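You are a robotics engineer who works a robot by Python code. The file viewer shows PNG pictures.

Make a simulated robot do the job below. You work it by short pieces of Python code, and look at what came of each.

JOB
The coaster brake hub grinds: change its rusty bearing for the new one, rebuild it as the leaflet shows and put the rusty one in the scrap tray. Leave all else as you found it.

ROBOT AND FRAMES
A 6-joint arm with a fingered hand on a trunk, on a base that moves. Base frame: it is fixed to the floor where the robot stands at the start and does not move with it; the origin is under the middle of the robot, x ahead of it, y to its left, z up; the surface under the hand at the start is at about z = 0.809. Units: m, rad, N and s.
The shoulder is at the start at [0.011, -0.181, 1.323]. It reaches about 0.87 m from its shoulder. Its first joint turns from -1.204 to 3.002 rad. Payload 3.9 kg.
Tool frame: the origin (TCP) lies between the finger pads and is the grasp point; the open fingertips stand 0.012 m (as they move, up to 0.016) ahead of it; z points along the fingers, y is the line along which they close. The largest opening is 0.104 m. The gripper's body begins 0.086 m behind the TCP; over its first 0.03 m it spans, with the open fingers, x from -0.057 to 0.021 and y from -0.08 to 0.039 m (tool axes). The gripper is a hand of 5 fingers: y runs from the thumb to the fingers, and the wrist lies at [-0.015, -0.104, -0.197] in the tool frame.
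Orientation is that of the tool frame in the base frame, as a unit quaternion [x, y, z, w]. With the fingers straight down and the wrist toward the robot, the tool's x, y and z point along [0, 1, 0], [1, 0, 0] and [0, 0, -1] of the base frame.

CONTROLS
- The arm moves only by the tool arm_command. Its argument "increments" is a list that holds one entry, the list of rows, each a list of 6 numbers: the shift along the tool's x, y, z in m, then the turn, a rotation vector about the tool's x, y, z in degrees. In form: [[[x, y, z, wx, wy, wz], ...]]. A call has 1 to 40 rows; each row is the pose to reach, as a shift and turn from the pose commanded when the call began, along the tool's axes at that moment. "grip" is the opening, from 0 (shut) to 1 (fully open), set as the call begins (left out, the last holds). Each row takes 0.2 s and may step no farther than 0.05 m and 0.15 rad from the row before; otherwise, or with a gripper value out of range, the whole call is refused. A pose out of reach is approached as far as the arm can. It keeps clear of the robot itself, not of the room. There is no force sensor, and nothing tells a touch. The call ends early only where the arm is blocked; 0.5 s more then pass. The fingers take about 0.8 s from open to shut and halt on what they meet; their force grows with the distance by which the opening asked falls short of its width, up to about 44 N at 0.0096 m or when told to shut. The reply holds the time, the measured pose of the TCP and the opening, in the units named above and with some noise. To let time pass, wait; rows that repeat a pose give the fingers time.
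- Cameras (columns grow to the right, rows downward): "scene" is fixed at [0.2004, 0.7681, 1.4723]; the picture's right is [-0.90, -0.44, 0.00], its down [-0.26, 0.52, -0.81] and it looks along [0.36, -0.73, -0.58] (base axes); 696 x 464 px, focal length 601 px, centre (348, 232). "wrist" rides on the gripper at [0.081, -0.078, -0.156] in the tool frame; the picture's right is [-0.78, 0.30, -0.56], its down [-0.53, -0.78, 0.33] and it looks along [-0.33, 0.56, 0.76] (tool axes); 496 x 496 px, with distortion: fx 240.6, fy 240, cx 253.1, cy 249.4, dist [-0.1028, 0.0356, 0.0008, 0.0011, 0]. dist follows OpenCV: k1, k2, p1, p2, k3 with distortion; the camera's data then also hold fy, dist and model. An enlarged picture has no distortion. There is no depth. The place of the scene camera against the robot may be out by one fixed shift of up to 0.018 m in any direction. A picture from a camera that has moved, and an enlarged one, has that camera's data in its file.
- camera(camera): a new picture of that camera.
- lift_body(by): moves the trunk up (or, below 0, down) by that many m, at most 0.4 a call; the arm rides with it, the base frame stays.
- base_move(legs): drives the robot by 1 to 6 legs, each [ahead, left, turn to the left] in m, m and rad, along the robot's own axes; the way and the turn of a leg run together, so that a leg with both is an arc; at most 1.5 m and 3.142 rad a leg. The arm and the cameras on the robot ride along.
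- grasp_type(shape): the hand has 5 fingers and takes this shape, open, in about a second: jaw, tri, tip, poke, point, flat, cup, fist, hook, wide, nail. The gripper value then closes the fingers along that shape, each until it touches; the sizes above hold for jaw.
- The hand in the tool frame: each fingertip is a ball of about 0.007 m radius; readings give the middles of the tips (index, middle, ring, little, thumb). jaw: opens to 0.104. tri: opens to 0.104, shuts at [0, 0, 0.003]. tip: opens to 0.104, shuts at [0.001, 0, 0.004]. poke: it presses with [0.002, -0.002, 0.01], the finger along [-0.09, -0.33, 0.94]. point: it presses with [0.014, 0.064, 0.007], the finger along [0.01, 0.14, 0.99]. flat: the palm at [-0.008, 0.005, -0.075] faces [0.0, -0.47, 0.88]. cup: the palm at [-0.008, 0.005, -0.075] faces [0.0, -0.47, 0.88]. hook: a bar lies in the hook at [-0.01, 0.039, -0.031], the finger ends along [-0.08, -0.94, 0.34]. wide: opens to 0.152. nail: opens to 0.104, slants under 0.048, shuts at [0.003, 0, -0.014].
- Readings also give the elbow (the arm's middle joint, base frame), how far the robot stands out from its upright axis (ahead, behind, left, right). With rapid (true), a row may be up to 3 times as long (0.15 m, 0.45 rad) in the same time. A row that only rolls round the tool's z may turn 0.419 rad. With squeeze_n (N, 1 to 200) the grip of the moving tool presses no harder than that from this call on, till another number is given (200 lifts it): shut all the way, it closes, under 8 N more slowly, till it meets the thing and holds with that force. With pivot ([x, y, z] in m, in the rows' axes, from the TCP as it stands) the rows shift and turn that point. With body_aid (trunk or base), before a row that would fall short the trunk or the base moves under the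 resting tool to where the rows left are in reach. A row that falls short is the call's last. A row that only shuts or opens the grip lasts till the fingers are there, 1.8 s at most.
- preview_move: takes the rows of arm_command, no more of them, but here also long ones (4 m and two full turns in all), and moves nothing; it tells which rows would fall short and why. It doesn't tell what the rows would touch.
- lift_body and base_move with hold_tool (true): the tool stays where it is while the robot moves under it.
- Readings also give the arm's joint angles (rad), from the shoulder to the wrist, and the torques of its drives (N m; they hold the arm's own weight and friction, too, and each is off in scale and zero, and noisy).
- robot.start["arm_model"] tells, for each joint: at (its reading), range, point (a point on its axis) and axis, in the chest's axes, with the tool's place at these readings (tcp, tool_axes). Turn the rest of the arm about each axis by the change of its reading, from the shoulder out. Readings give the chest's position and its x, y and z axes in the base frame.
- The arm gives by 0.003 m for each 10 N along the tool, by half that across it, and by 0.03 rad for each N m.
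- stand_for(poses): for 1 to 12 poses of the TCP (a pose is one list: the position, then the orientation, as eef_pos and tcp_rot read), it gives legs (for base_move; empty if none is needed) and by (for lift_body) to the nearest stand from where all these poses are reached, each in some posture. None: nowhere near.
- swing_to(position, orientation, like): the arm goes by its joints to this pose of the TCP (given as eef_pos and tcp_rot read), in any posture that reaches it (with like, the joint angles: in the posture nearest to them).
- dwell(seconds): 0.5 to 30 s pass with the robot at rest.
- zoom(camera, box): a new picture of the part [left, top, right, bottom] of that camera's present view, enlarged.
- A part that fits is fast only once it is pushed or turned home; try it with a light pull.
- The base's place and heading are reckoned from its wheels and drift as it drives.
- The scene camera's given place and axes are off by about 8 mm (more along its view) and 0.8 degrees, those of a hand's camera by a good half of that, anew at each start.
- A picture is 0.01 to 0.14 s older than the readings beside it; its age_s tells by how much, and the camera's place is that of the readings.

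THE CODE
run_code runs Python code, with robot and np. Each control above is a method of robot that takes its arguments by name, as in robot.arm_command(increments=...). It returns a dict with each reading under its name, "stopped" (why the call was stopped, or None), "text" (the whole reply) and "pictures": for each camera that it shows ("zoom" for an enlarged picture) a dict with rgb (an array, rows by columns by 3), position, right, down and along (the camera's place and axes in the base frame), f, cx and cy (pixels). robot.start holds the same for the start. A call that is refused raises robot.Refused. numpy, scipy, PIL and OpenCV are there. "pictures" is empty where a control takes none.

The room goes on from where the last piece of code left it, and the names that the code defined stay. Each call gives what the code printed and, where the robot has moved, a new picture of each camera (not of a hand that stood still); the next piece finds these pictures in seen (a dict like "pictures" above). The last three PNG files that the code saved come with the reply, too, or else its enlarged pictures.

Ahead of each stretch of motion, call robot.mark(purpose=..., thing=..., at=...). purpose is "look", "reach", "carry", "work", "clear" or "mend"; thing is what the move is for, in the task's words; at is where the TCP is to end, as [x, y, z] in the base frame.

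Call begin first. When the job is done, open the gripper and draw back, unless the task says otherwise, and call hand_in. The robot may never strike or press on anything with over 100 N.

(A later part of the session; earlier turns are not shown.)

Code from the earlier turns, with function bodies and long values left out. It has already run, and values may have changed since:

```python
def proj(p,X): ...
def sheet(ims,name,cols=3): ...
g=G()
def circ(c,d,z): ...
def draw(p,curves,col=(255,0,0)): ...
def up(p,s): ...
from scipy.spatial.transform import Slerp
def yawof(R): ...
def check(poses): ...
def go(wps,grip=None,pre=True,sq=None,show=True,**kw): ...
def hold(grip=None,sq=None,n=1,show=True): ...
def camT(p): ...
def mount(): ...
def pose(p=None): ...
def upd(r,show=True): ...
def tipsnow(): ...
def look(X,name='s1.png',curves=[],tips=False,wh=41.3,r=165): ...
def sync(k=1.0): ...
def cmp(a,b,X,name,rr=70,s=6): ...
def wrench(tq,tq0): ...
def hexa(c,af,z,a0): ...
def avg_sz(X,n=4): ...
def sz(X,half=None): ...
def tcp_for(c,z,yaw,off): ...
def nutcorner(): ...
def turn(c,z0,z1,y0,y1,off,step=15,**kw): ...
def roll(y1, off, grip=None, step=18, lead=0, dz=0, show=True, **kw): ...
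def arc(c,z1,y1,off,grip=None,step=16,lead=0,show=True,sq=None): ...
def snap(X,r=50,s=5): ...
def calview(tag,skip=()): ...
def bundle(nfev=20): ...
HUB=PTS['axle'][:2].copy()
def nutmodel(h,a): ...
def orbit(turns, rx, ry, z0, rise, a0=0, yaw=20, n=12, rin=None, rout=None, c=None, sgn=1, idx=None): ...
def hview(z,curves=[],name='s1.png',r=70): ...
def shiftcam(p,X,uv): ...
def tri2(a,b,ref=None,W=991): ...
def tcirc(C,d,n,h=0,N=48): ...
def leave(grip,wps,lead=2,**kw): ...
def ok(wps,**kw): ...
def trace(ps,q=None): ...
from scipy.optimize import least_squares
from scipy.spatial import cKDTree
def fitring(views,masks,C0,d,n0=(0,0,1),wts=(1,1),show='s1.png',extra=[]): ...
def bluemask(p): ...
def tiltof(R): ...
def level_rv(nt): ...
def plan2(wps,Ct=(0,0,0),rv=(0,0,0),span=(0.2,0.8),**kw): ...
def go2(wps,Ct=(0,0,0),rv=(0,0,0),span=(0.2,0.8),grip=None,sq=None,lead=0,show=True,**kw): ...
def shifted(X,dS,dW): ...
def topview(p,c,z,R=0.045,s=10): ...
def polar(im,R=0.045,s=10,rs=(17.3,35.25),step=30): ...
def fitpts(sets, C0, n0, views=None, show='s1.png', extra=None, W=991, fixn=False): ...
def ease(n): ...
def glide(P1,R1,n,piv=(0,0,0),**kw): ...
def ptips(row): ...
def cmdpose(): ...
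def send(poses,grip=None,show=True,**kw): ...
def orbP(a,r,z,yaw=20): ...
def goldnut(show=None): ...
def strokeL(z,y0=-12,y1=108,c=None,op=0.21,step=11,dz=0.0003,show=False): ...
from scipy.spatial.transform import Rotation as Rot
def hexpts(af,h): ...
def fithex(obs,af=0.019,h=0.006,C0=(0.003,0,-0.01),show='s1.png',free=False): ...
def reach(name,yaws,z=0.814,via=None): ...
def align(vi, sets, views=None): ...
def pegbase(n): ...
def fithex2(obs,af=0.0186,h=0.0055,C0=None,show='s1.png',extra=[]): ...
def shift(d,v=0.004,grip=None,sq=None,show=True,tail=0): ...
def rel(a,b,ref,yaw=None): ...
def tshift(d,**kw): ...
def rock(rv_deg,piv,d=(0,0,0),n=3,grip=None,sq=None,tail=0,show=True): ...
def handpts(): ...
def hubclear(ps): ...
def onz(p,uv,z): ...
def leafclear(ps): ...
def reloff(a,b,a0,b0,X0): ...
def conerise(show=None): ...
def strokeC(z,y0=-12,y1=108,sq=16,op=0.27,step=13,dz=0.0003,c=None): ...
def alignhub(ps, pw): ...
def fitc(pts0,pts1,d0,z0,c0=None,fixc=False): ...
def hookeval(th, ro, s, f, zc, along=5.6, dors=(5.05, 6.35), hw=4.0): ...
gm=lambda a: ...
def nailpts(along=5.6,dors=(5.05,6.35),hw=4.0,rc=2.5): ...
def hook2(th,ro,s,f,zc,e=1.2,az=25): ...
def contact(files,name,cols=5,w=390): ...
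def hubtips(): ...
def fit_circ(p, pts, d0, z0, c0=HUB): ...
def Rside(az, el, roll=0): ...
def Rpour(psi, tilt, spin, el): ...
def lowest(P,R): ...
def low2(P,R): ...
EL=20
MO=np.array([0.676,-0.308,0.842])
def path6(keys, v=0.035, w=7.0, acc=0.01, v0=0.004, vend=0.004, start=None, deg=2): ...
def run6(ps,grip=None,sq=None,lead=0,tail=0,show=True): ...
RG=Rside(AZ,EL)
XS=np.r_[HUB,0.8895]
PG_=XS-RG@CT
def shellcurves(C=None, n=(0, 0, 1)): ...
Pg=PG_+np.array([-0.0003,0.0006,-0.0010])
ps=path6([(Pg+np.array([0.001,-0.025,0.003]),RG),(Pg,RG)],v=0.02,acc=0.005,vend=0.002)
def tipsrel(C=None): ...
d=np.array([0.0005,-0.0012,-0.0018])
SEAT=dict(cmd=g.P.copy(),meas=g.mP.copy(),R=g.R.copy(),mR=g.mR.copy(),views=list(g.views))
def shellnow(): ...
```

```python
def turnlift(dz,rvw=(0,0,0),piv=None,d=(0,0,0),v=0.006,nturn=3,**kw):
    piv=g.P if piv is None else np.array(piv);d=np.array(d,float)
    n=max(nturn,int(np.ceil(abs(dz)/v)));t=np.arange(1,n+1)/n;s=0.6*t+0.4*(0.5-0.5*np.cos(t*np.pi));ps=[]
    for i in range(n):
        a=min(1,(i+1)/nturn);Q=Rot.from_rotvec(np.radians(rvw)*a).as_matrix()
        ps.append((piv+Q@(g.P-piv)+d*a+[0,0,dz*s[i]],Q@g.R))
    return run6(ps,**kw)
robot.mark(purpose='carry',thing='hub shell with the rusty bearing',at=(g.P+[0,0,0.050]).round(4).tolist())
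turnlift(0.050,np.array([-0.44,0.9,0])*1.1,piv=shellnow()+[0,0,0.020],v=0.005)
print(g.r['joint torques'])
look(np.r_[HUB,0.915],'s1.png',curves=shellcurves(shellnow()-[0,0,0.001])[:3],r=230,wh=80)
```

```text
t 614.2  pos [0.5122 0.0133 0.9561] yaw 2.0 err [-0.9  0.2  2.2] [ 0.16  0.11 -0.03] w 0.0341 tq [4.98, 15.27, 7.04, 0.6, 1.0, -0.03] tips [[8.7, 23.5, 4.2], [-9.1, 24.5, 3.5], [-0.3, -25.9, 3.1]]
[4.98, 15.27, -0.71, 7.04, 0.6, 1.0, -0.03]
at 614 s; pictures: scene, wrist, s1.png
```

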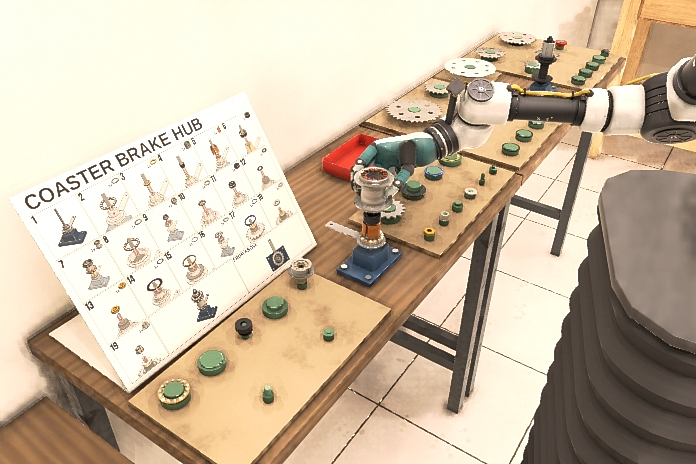

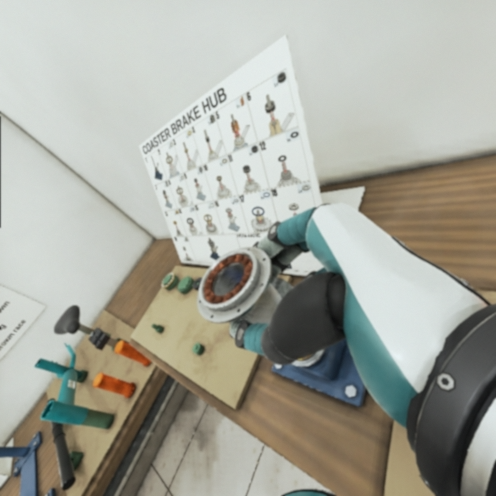

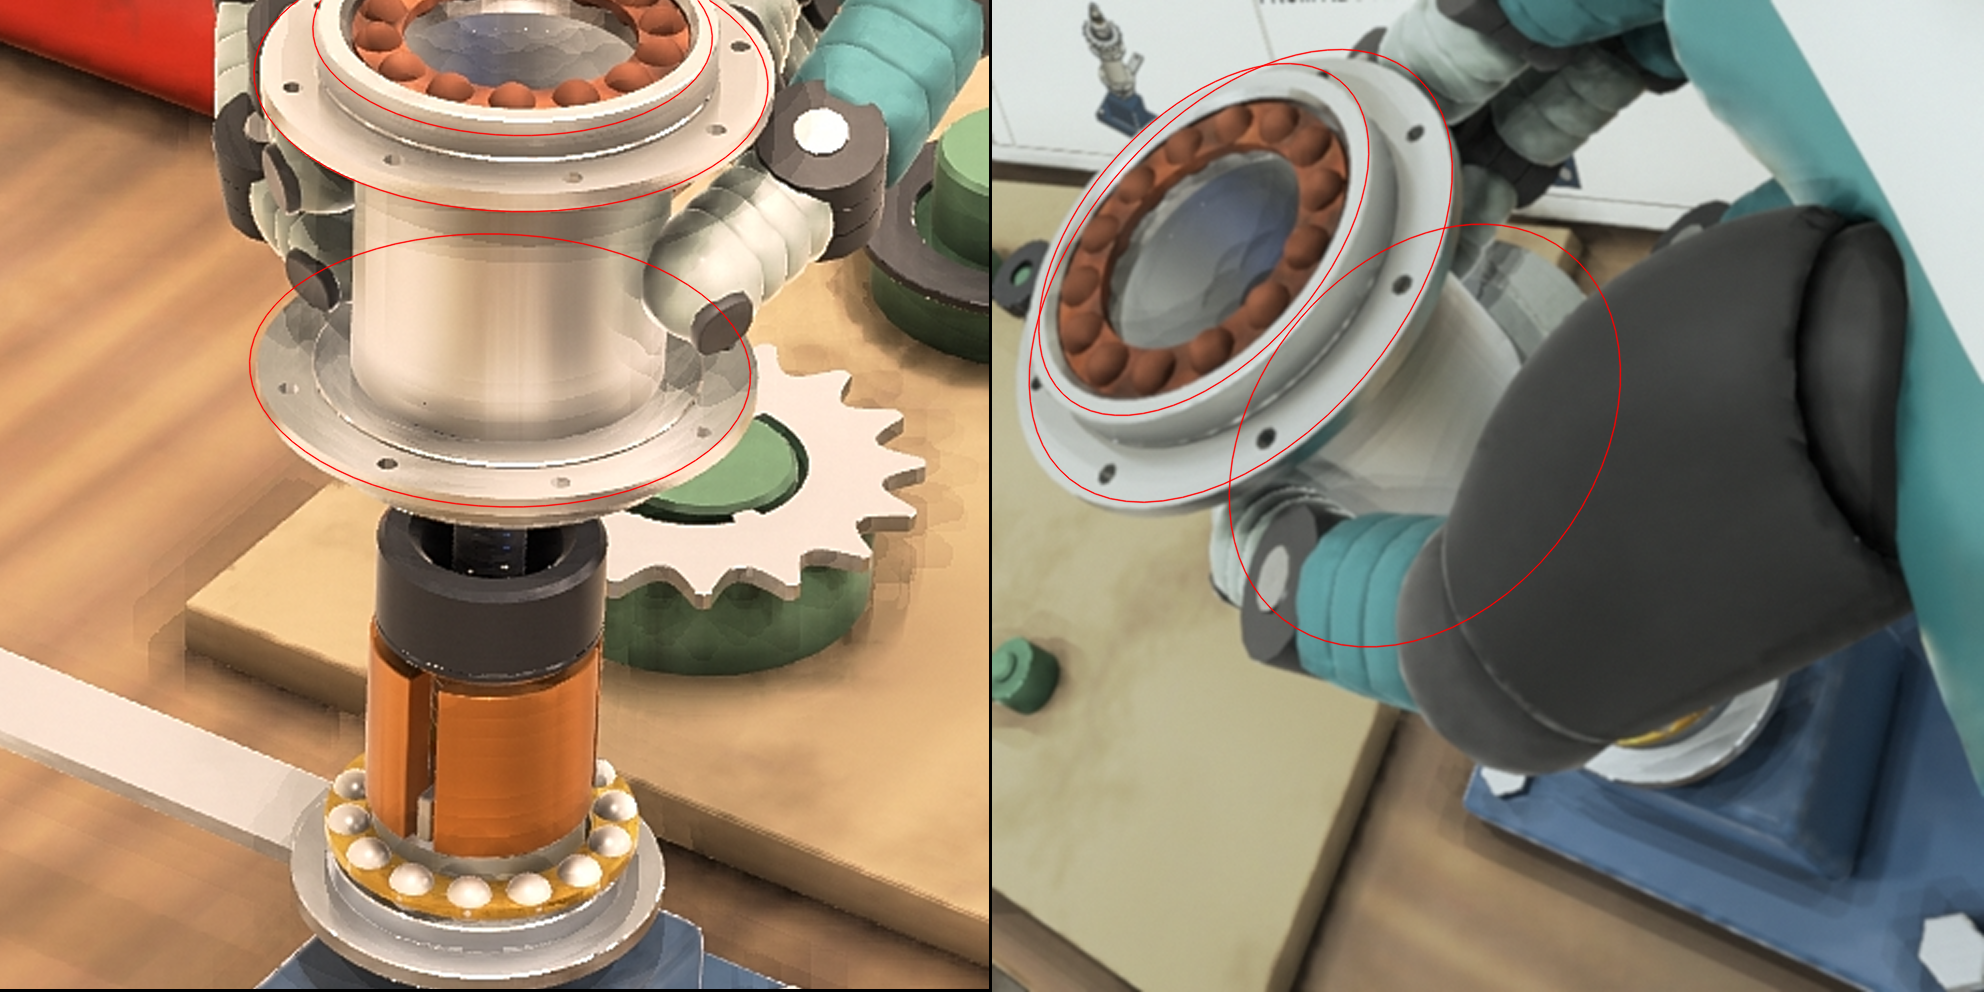

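```python
REF1=dict(cmd=g.P.copy(),meas=g.mP.copy(),R=g.R.copy(),mR=g.mR.copy(),views=list(g.views))
RH=g.R.copy(); nS=RH.T@np.array([0,0,1.]); cS=RH.T@(shellnow()+[0,0,0.0]-g.mP); print(nS,cS)
def shellpts(P,R):
    return np.vstack([P+R@cS+(tcirc([0,0,0],d,nS,h,N=24))@R.T for d,h in((0.05,0.0295),(0.065,0.0228),(0.065,-0.023),(0.05,-0.033))])
def pourpose(tilt,mo):
    R=Rpour(75,tilt,-15,EL);return np.array(mo)-R@nS*0.03-R@cS,R
P4,R4=pourpose(76,MO+[0,0,0.016])
sl=Slerp([0,1],Rot.from_matrix([RH,R4]))
keys=[(np.r_[g.P[:2],1.005],RH),(np.r_[g.P[:2],1.045],RH),(np.array([0.575,-0.13,1.02]),sl(0.35).as_matrix()),(P4+[0,0.0,0.08],sl(0.85).as_matrix()),(P4,R4)]
ps=path6(keys,v=0.035,w=5.5,acc=0.008);em,dm,m5,Q=trace(ps);print(len(ps),em,dm,m5,check(ps))
for (P,R),q in zip(ps,Q):
    S_=shellpts(P,R);c=P+R@cS;n=R@nS;b=c-n*0.033
    print(P.round(3),'tilt %.0f'%np.degrees(np.arccos(n[2])),'tail off %.1f z %.3f'%(np.linalg.norm(b[:2]-HUB)*1e3,S_[:,2].min()),np.round(low2(P,R),3),q.round(2))
```

```text
[ 0.9368 -0.0176 -0.3493] [0.0014 0.0004 0.0033]
21 4.555865158091117e-05 0.13492603713550266 0.47258358884812607 None
[0.513 0.013 0.962] tilt 0 tail off 0.9 z 0.929 [0.922 0.937] [-0.13  0.78  1.78  1.81 -0.64  0.24]
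code249:13: RuntimeWarning: invalid value encountered in arccos
  print(P.round(3),'tilt %.0f'%np.degrees(np.arccos(n[2])),'tail off %.1f z %.3f'%(np.linalg.norm(b[:2]-HUB)*1e3,S_[:,2].min()),np.round(low2(P,R),3),q.round(2))
[0.513 0.013 0.977] tilt nan tail off 0.9 z 0.944 [0.937 0.953] [-0.14  0.82  1.82  1.8  -0.62  0.3 ]
[0.513 0.013 0.999] tilt 0 tail off 0.9 z 0.966 [0.96  0.975] [-0.15  0.88  1.88  1.8  -0.58  0.37]
[0.514 0.012 1.029] tilt 0 tail off 1.8 z 0.996 [0.99  1.005] [-0.17  0.97  1.96  1.8  -0.52  0.47]
[ 0.525 -0.014  1.037] tilt 5 tail off 32.8 z 1.002 [1.002 1.022] [-0.19  1.08  1.96  1.75 -0.48  0.54]
[ 0.536 -0.041  1.035] tilt 10 tail off 64.7 z 0.998 [1.005 1.029] [-0.2   1.14  1.94  1.69 -0.47  0.58]
[ 0.548 -0.068  1.031] tilt 15 tail off 96.5 z 0.992 [1.005 1.034] [-0.19  1.18  1.9   1.61 -0.48  0.63]
[ 0.56  -0.095  1.025] tilt 20 tail off 128.6 z 0.984 [1.004 1.037] [-0.18  1.19  1.86  1.52 -0.52  0.66]
[ 0.572 -0.122  1.017] tilt 25 tail off 160.7 z 0.976 [1.001 1.038] [-0.15  1.17  1.81  1.43 -0.57  0.67]
[ 0.584 -0.149  1.009] tilt 30 tail off 192.7 z 0.966 [0.994 1.037] [-0.1   1.13  1.76  1.33 -0.64  0.65]
[ 0.596 -0.176  0.999] tilt 35 tail off 224.6 z 0.956 [0.985 1.034] [-0.04  1.08  1.69  1.23 -0.7   0.62]
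[ 0.608 -0.203  0.989] tilt 40 tail off 256.3 z 0.946 [0.976 1.031] [ 0.02  1.03  1.62  1.13 -0.76  0.58]
[ 0.62  -0.23   0.978] tilt 45 tail off 287.7 z 0.935 [0.965 1.026] [ 0.09  0.97  1.54  1.03 -0.81  0.52]
[ 0.631 -0.256  0.967] tilt 50 tail off 318.0 z 0.924 [0.952 1.019] [ 0.16  0.91  1.44  0.92 -0.83  0.45]
[ 0.642 -0.28   0.952] tilt 55 tail off 345.5 z 0.910 [0.937 1.01 ] [ 0.23  0.85  1.34  0.81 -0.83  0.39]
[ 0.651 -0.301  0.936] tilt 60 tail off 369.7 z 0.893 [0.92  0.997] [ 0.3   0.79  1.23  0.68 -0.8   0.34]
[ 0.659 -0.318  0.916] tilt 65 tail off 389.7 z 0.873 [0.899 0.98 ] [ 0.35  0.73  1.12  0.55 -0.74  0.3 ]
[ 0.664 -0.329  0.894] tilt 69 tail off 403.0 z 0.853 [0.877 0.961] [ 0.4   0.67  1.    0.41 -0.66  0.29]
[ 0.667 -0.335  0.876] tilt 73 tail off 409.5 z 0.835 [0.858 0.94 ] [ 0.44  0.63  0.89  0.29 -0.58  0.3 ]
[ 0.667 -0.337  0.862] tilt 75 tail off 411.7 z 0.821 [0.844 0.924] [ 0.46  0.59  0.81  0.2  -0.52  0.34]
[ 0.668 -0.337  0.854] tilt 76 tail off 412.1 z 0.814 [0.836 0.915] [ 0.48  0.58  0.76  0.14 -0.48  0.36]
at 614 s; pictures: scene, wrist
```

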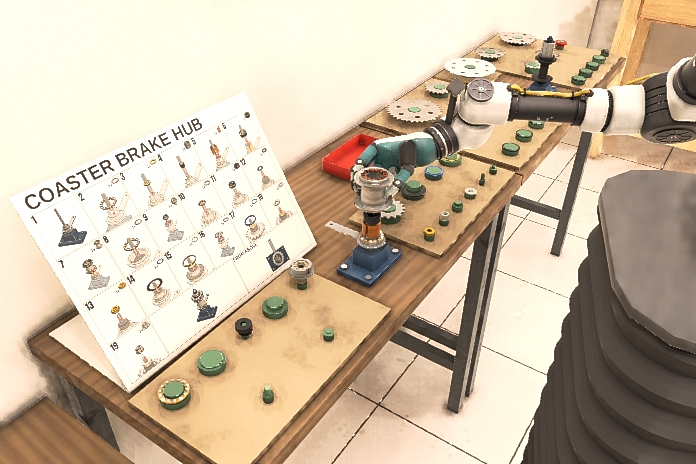

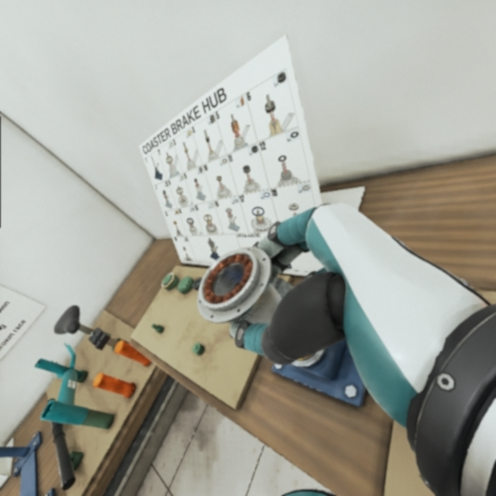

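```python
P4,R4=pourpose(74,MO+[0.002,0,0.028])
sl=Slerp([0,1],Rot.from_matrix([RH,R4]))
keys=[(np.r_[g.P[:2],1.000],RH),(np.r_[g.P[:2],1.038],RH),(np.array([0.575,-0.13,1.015]),sl(0.35).as_matrix()),(P4+[0,0.0,0.07],sl(0.85).as_matrix()),(P4,R4)]
ps=path6(keys,v=0.035,w=5.5,acc=0.008);OUTK=keys
robot.mark(purpose='carry',thing='rusty bearing (in the hub shell)',at=P4.round(4).tolist())
run6(ps)
TRAY=np.array([(0.746,-0.247,0.825),(0.725,-0.40,0.825),(0.6125,-0.381,0.825),(0.631,-0.232,0.825),(0.746,-0.247,0.825)])
def heldshell():return shellcurves(g.mP+g.mR@cS,g.mR@nS)[:3]
look(np.array([0.675,-0.315,0.835]),'s1.png',curves=heldshell()+[TRAY],r=230,wh=120)
```

```text
t 619.3  pos [ 0.6685 -0.3378  0.8653] yaw -19.0 err [-1.1 -1.1  0.4] [ 0.19 -0.01  0.26] w 0.0325 tq [9.51, 19.52, 7.83, -1.2, 1.54, -0.02] tips [[8.7, 23.5, 4.2], [-8.0, 23.4, 5.2], [1.3, -25.7, 3.2]]
at 619 s; pictures: scene, wrist, s1.png
```

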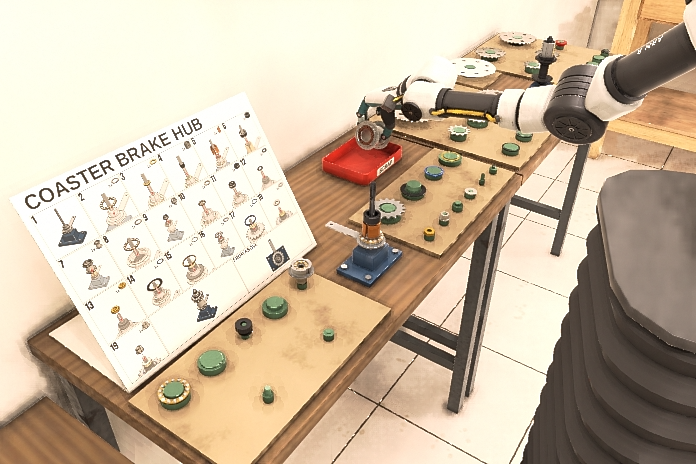

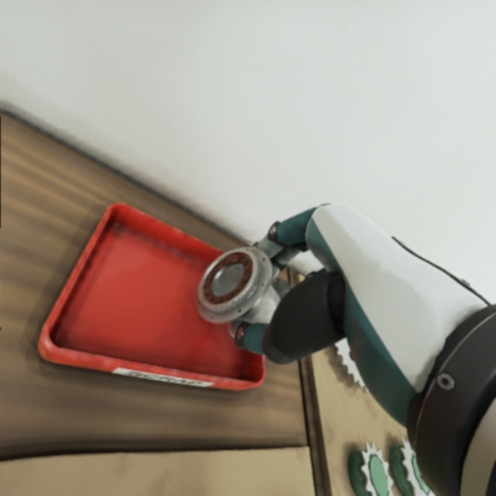

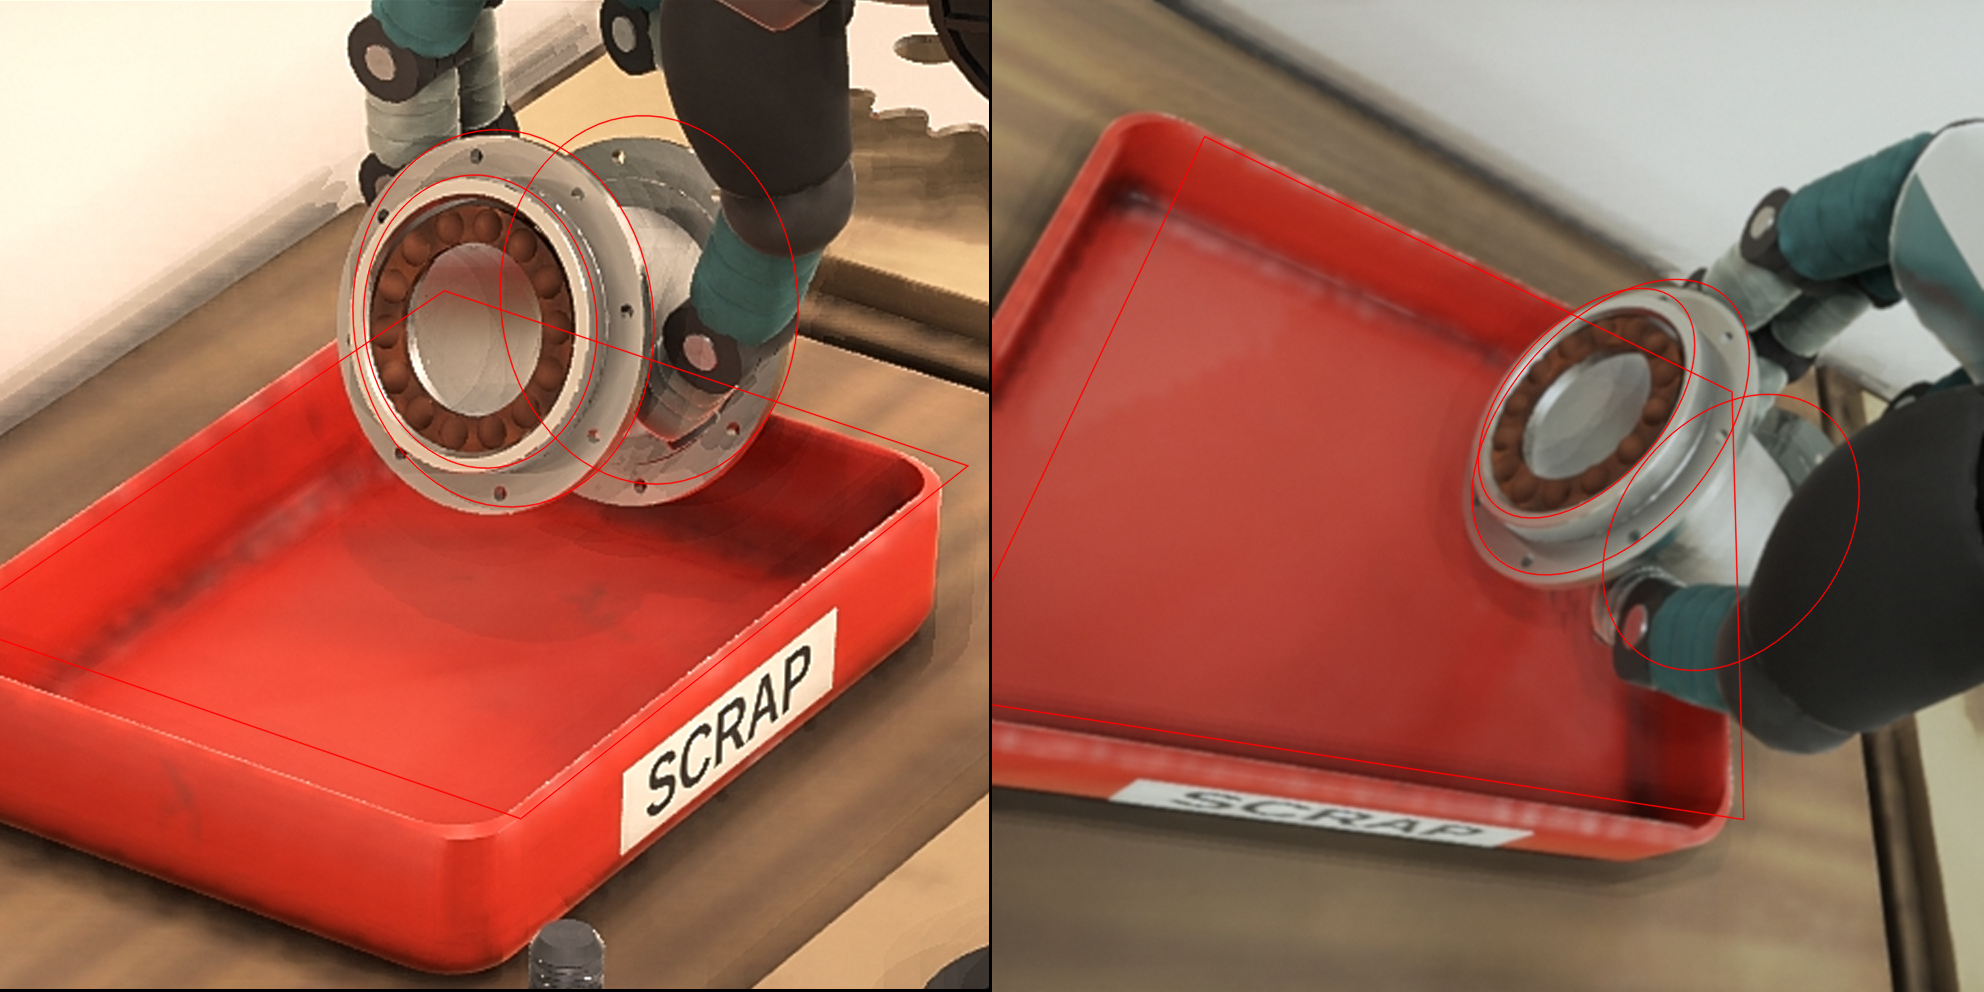

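```python
print('tray corner',tri2((925,465),(1722,830)) if False else '')
M2=np.array([0.679,-0.296,0.8435])
keys=[pourpose(84,M2+[0,0,0.004]),pourpose(98,M2),pourpose(120,M2-[0,0,0.002])]
ps=path6(keys,v=0.02,w=5.0,acc=0.006,vend=0.006);em,dm,m5,Q=trace(ps);print(len(ps),em,dm,m5,check(ps))
for (P,R),q in zip(ps,Q):
    print(P.round(3),'tilt %.0f'%np.degrees(np.arccos((R@nS)[2])),'%.3f'%shellpts(P,R)[:,2].min(),np.round(low2(P,R),3),q.round(2))
assert em<1e-3 and m5>0.25
robot.mark(purpose='work',thing='rusty bearing (tip it into the scrap tray)',at=ps[-1][0].round(4).tolist())
run6(ps)
look(np.array([0.68,-0.29,0.83]),'s1.png',curves=heldshell(),r=230,wh=120)
```

```text
tray corner 
12 3.4837990594115665e-05 0.1639224097137823 0.4944601769447029 None
[ 0.67  -0.335  0.862] tilt 75 0.822 [0.844 0.923] [ 0.45  0.59  0.83  0.15 -0.53  0.38]
[ 0.67  -0.332  0.858] tilt 78 0.818 [0.84  0.917] [ 0.46  0.56  0.81  0.04 -0.52  0.42]
[ 0.67  -0.328  0.853] tilt 82 0.814 [0.835 0.909] [ 0.47  0.53  0.77 -0.1  -0.5   0.48]
[ 0.67  -0.326  0.85 ] tilt 87 0.813 [0.831 0.903] [ 0.48  0.5   0.73 -0.27 -0.49  0.55]
[ 0.671 -0.325  0.849] tilt 92 0.813 [0.831 0.898] [ 0.49  0.48  0.69 -0.42 -0.5   0.62]
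[ 0.671 -0.324  0.851] tilt 96 0.813 [0.833 0.896] [ 0.5   0.46  0.66 -0.57 -0.5   0.68]
[ 0.671 -0.323  0.852] tilt 101 0.813 [0.835 0.891] [ 0.52  0.45  0.62 -0.71 -0.52  0.74]
[ 0.671 -0.322  0.854] tilt 105 0.813 [0.836 0.88 ] [ 0.53  0.43  0.58 -0.85 -0.53  0.8 ]
[ 0.671 -0.322  0.856] tilt 110 0.814 [0.838 0.87 ] [ 0.55  0.42  0.53 -0.99 -0.55  0.87]
[ 0.672 -0.321  0.857] tilt 114 0.815 [0.841 0.859] [ 0.57  0.41  0.47 -1.13 -0.57  0.93]
[ 0.672 -0.32   0.859] tilt 118 0.816 [0.842 0.852] [ 0.59  0.4   0.42 -1.23 -0.59  0.98]
[ 0.672 -0.319  0.859] tilt 120 0.817 [0.843 0.847] [ 0.6   0.4   0.39 -1.29 -0.6   1.01]
t 622.2  pos [ 0.6715 -0.3205  0.8598] yaw -7.4 err [-0.5 -1.1  0.4] [0.29 0.25 0.07] w 0.0324 tq [11.6, 12.36, 7.36, -0.82, -0.8, -0.1] tips [[8.1, 24.3, 4.1], [-7.6, 23.3, 3.8], [1.3, -25.7, 3.2]]
at 622 s; pictures: scene, wrist, s1.png
```

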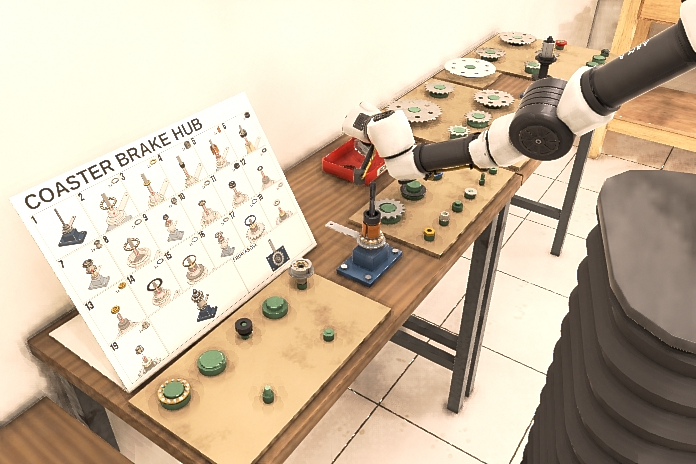

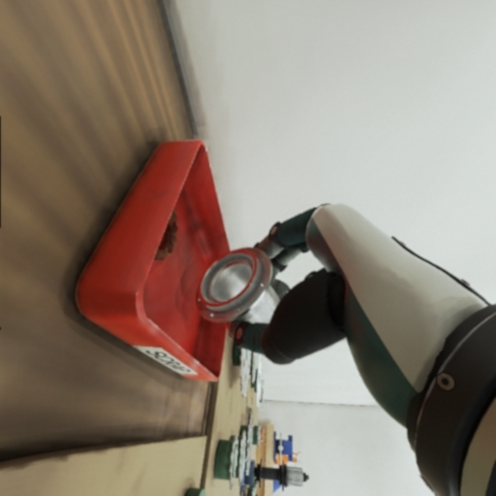

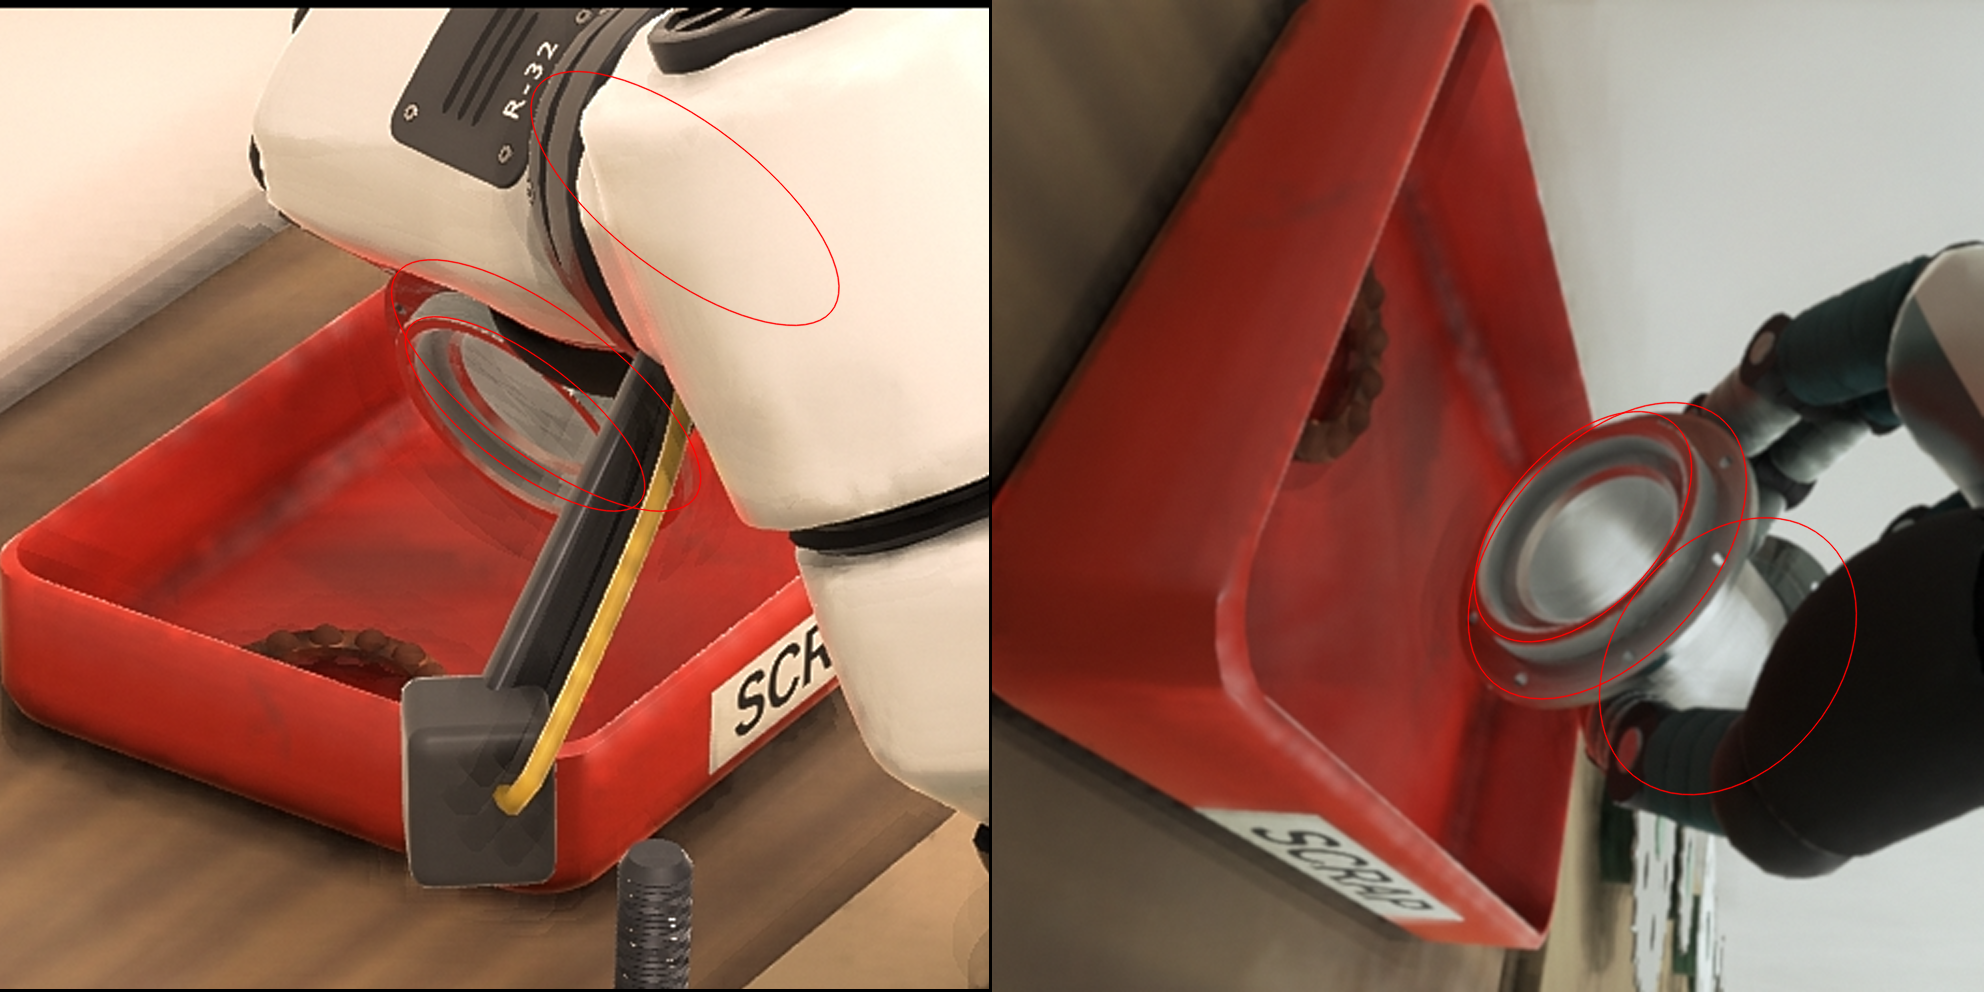

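```python
Pa_,Ra_=pourpose(95,M2+[0,0,0.035])
sl=Slerp([0,1],Rot.from_matrix([RH,R4]))
Pr=REF1['cmd']+[0,0,-0.008]
keys=[(Pa_,Ra_),(P4+[-0.012,0.02,0.085],sl(0.85).as_matrix()),(np.array([0.575,-0.13,1.02]),sl(0.35).as_matrix()),(np.r_[Pr[:2],1.042],RH),(np.r_[Pr[:2],1.000],RH),(Pr,RH)]
ps=path6(keys,v=0.032,w=6.0,acc=0.007,vend=0.003);em,dm,m5,Q=trace(ps);print(len(ps),em,dm,m5,check(ps))
bad=False
for (P,R),q in zip(ps,Q):
    S_=shellpts(P,R);c=P+R@cS;n=R@nS;b=c-n*0.033;off=np.linalg.norm(b[:2]-HUB)*1e3
    print(P.round(3),'tilt %.0f'%np.degrees(np.arccos(min(1,n[2]))),'off %.1f z %.3f'%(off,S_[:,2].min()),np.round(low2(P,R),3),q.round(2))
    if 4<off<60 and S_[:,2].min()<0.985:bad=True
assert em<1e-3 and m5>0.25 and not bad
robot.mark(purpose='carry',thing='hub shell',at=Pr.round(4).tolist())
run6(ps)
look(np.r_[HUB,0.925],'s1.png',curves=heldshell(),r=230,wh=80)
```

```text
28 4.041317410481733e-05 0.21652961644217938 0.4641728602867002 None
[ 0.672 -0.32   0.861] tilt 118 off 397.4 z 0.818 [0.844 0.852] [ 0.59  0.4   0.42 -1.24 -0.59  0.98]
[ 0.672 -0.32   0.864] tilt 116 off 398.2 z 0.821 [0.847 0.862] [ 0.57  0.41  0.49 -1.13 -0.59  0.91]
[ 0.671 -0.321  0.868] tilt 112 off 399.2 z 0.826 [0.851 0.876] [ 0.54  0.42  0.58 -0.97 -0.59  0.81]
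[ 0.671 -0.322  0.874] tilt 107 off 400.3 z 0.832 [0.856 0.896] [ 0.5   0.44  0.69 -0.77 -0.6   0.69]
[ 0.67  -0.322  0.881] tilt 101 off 400.9 z 0.841 [0.863 0.919] [ 0.47  0.47  0.8  -0.55 -0.63  0.58]
[ 0.669 -0.322  0.889] tilt 95 off 400.9 z 0.851 [0.871 0.935] [ 0.44  0.5   0.9  -0.35 -0.66  0.49]
[ 0.668 -0.322  0.898] tilt 90 off 400.1 z 0.862 [0.88 0.95] [ 0.42  0.54  0.98 -0.17 -0.7   0.44]
[ 0.666 -0.322  0.908] tilt 84 off 398.6 z 0.870 [0.89  0.965] [ 0.39  0.59  1.06  0.01 -0.74  0.4 ]
[ 0.664 -0.32   0.919] tilt 78 off 396.0 z 0.879 [0.902 0.982] [ 0.37  0.65  1.13  0.18 -0.77  0.38]
[ 0.66  -0.315  0.931] tilt 72 off 389.0 z 0.890 [0.914 0.998] [ 0.34  0.7   1.2   0.34 -0.81  0.38]
[ 0.654 -0.305  0.942] tilt 67 off 376.2 z 0.900 [0.926 1.008] [ 0.3   0.76  1.27  0.5  -0.83  0.4 ]
[ 0.647 -0.29   0.954] tilt 61 off 358.2 z 0.911 [0.938 1.015] [ 0.24  0.82  1.35  0.64 -0.85  0.43]
[ 0.638 -0.271  0.964] tilt 55 off 335.5 z 0.922 [0.949 1.021] [ 0.18  0.88  1.43  0.77 -0.85  0.48]
[ 0.627 -0.248  0.975] tilt 50 off 308.8 z 0.932 [0.961 1.027] [ 0.12  0.94  1.51  0.9  -0.83  0.54]
[ 0.616 -0.222  0.985] tilt 44 off 278.6 z 0.942 [0.972 1.031] [ 0.05  1.    1.59  1.02 -0.79  0.59]
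[ 0.604 -0.195  0.995] tilt 39 off 247.0 z 0.952 [0.982 1.035] [-0.02  1.06  1.67  1.14 -0.73  0.64]
[ 0.592 -0.168  1.004] tilt 34 off 215.0 z 0.961 [0.99  1.037] [-0.08  1.12  1.73  1.25 -0.66  0.67]
[ 0.58  -0.14   1.013] tilt 28 off 182.6 z 0.970 [0.997 1.038] [-0.13  1.16  1.79  1.36 -0.59  0.68]
[ 0.568 -0.113  1.02 ] tilt 23 off 149.9 z 0.979 [1.003 1.037] [-0.17  1.19  1.84  1.47 -0.53  0.68]
[ 0.555 -0.085  1.026] tilt 18 off 116.8 z 0.986 [1.004 1.035] [-0.2   1.2   1.89  1.57 -0.48  0.65]
[ 0.543 -0.057  1.031] tilt 13 off 83.5 z 0.993 [1.004 1.03 ] [-0.2   1.17  1.92  1.66 -0.46  0.61]
[ 0.531 -0.028  1.034] tilt 8 off 49.8 z 0.998 [1.002 1.024] [-0.2   1.12  1.95  1.73 -0.47  0.56]
[0.519 0.    1.033] tilt 2 off 16.0 z 0.999 [0.996 1.013] [-0.18  1.03  1.97  1.78 -0.49  0.51]
[0.513 0.013 1.01 ] tilt 0 off 0.9 z 0.978 [0.971 0.986] [-0.16  0.92  1.92  1.79 -0.55  0.42]
[0.513 0.013 0.984] tilt 0 off 0.9 z 0.952 [0.945 0.96 ] [-0.15  0.84  1.85  1.8  -0.6   0.33]
[0.513 0.013 0.965] tilt 0 off 0.9 z 0.932 [0.926 0.941] [-0.13  0.79  1.8   1.81 -0.63  0.26]
[0.513 0.013 0.952] tilt 0 off 0.9 z 0.919 [0.913 0.928] [-0.12  0.76  1.76  1.81 -0.65  0.22]
[0.513 0.013 0.946] tilt 0 off 0.9 z 0.913 [0.907 0.922] [-0.12  0.75  1.74  1.82 -0.66  0.19]
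t 628.3  pos [0.5122 0.0116 0.9506] yaw 1.9 err [-0.9 -1.5  4.7] [-0.08  0.17 -0.09] w 0.0325 tq [5.72, 15.45, 7.37, 0.58, 0.96, 0.02] tips [[9.1, 23.7, 3.9], [-9.3, 23.1, 4.3], [-0.1, -26.0, 3.2]]
at 628 s; pictures: scene, wrist, s1.png
```

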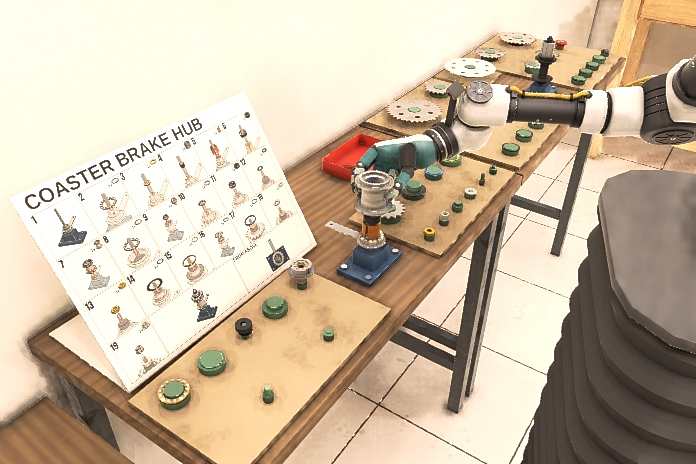

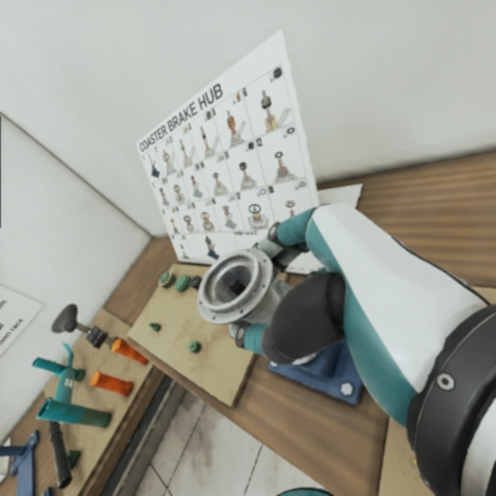

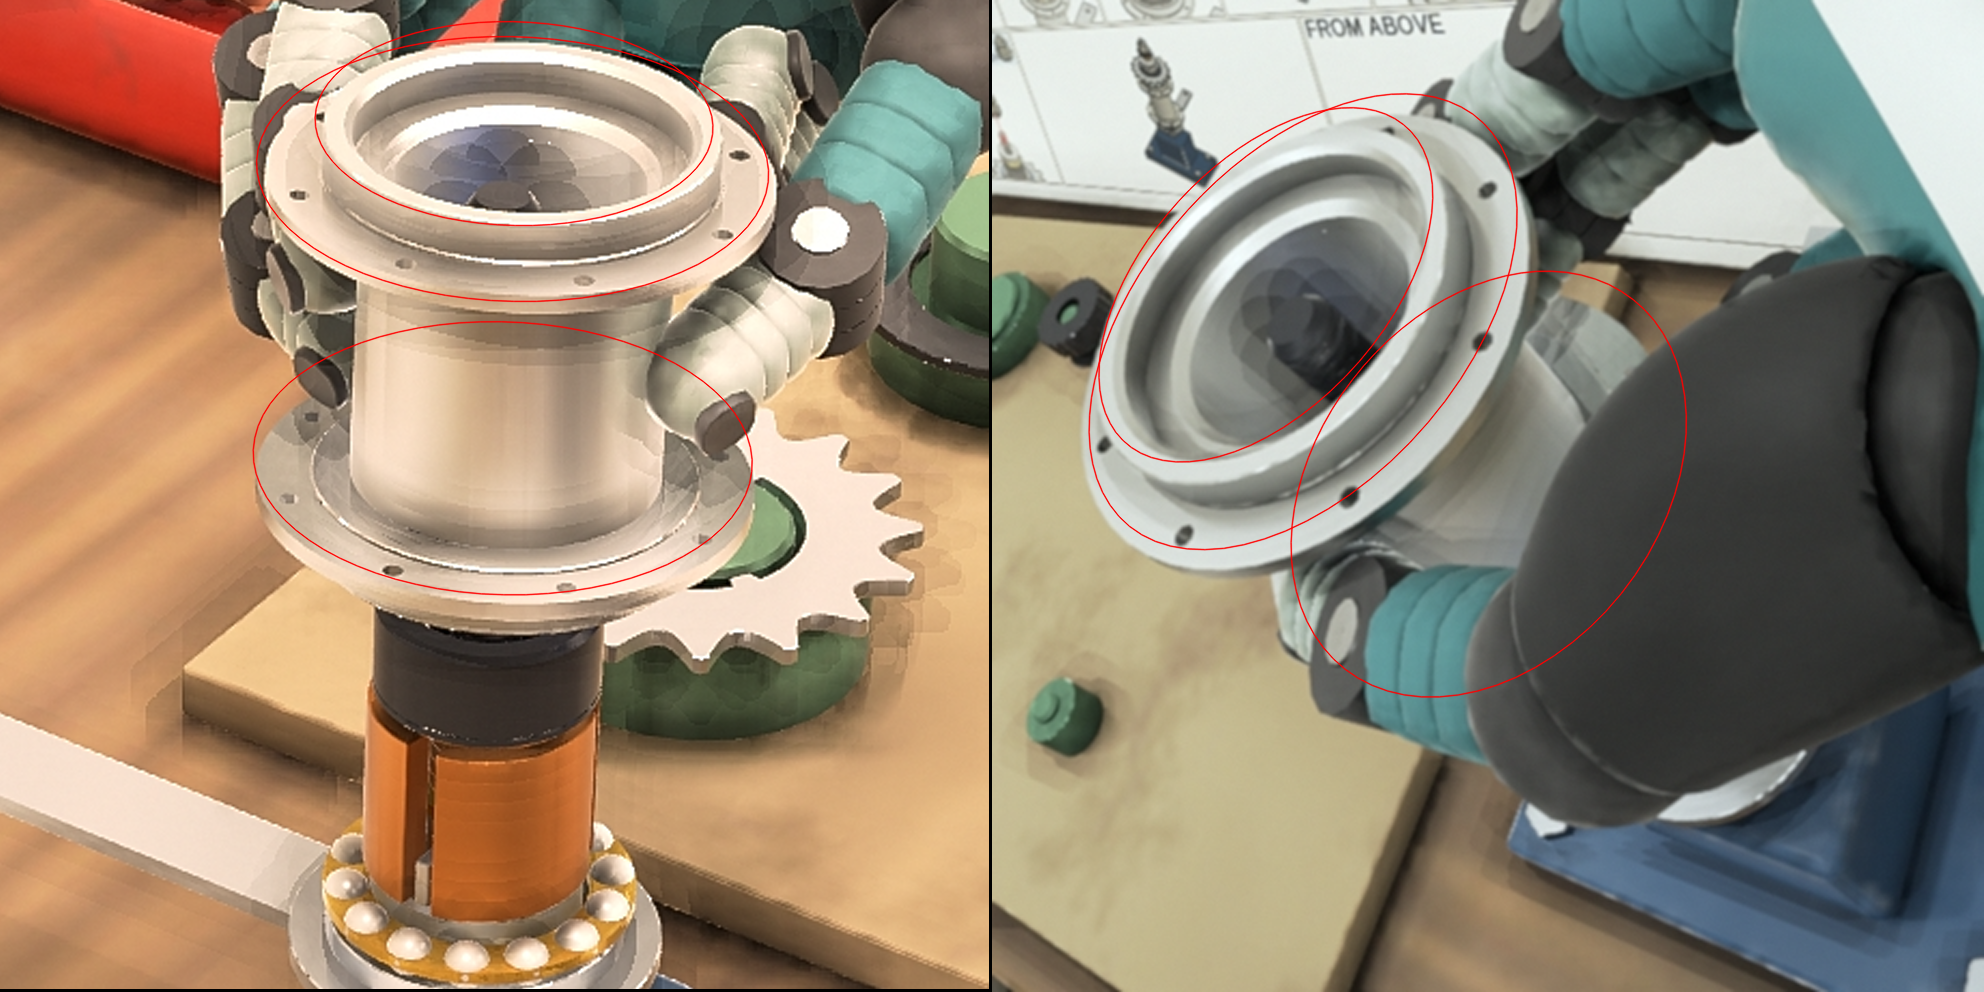

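```python
def holes(C,rv,ph,Rh,ht,hb,dph,N):
    Rm=Rot.from_rotvec([rv[0],rv[1],0]).as_matrix();a=ph+np.arange(N)*2*np.pi/N
    f=lambda a,h:np.array(C)+np.c_[Rh*np.cos(a),Rh*np.sin(a),np.full(N,h)]@Rm.T
    return f(a,ht),f(a+dph,hb)
def hres(views,obs,T,B):
    o=[]
    for vi,which,px in obs:
        u=proj(views[vi],T if which=='t' else B);q=np.array(px,float)-[991*vi,0]
        i=cKDTree(u).query(q)[1];o.append((u[i]-q).ravel())
    return np.concatenate(o)
obs0=[(0,'t',[(719,326),(699,419),(559,472),(387,452),(287,372),(314,279)]),(0,'b',[(283,645),(378,727),(543,747),(680,693)])]
best=None
for N in (8,9):
  for ph in np.radians(np.arange(0,45,9)):
    s=least_squares(lambda x:hres(SEAT['views'],obs0,*holes([HUB[0]+x[5]*0.9,HUB[1]+x[5]*0.44,0.890],(0,0),x[0],x[1],x[2],x[3],x[4],N)),[ph,0.029,0.0228,-0.0205,0,0],x_scale=[1,.01,.01,.01,1,.01])
    if best is None or s.cost<best[0]:best=(s.cost,N,s.x,np.sqrt((s.fun**2).mean()))
print(best)
HN,HX=best[1],best[2]
def fitshell(obs,views=None,C0=None):
    views=views or g.views;C0=g.mP+g.mR@cS if C0 is None else C0;b=None
    for ph in HX[0]+np.radians([-15,0,15]):
        s=least_squares(lambda x:hres(views,obs,*holes(x[:3],x[3:5],x[5],*HX[1:5],HN)),np.r_[C0,0,0,ph],x_scale=[.01]*3+[.3]*3)
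        if b is None or s.cost<b.cost:b=s
    x=b.x;n=Rot.from_rotvec([x[3],x[4],0]).as_matrix()[:,2]
    print('centre rel',((x[:3]-np.r_[HUB,0.890])*1e3).round(2),'n deg',np.degrees(n[:2]).round(2),'tail rel',((x[:3]-n*0.030)[:2]-HUB).round(4)*1e3,'rms',np.sqrt((b.fun**2).mean()).round(2))
    return x[:3],n
obs=[(0,'t',[(739,156),(724,234),(584,281),(404,264),(299,195),(320,118)]),(0,'b',[(311,416),(289,499),(393,570),(566,587),(703,538)]),(1,'t',[(1389,129),(1488,190),(1482,342),(1351,497),(1185,536),(1103,444)])]
V0=list(g.views)
print('scene only');fitshell(obs[:2])
print('raw');fitshell(obs)
alignhub((503,194),(1300,322))
Csh,nsh=fitshell(obs)
sheet([draw(p,shellcurves(Csh,nsh)[:3]+[circ(HUB,0.0068,0.970),circ(HUB,0.030,0.908)]) for p in g.views],'s2.png')
```

```text
(np.float64(13.758289080404268), 8, array([ 0.6737,  0.0289,  0.0229, -0.0208, -0.0111, -0.0005]), np.float64(1.1729573342796518))
scene only
centre rel [ 0.04 -3.54 57.42] n deg [ 1.09 -3.81] tail rel [-0.5 -1.5] rms 1.17
raw
centre rel [-1.68 -0.33 59.48] n deg [ 0.98 -4.01] tail rel [-2.2  1.8] rms 2.53
shift [-3.3 -1.8]
shift [3.6 5.8]
centre rel [-1.87 -0.18 59.71] n deg [ 1.25 -3.62] tail rel [-2.5  1.7] rms 2.0
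at 628 s; pictures: s2.png
```

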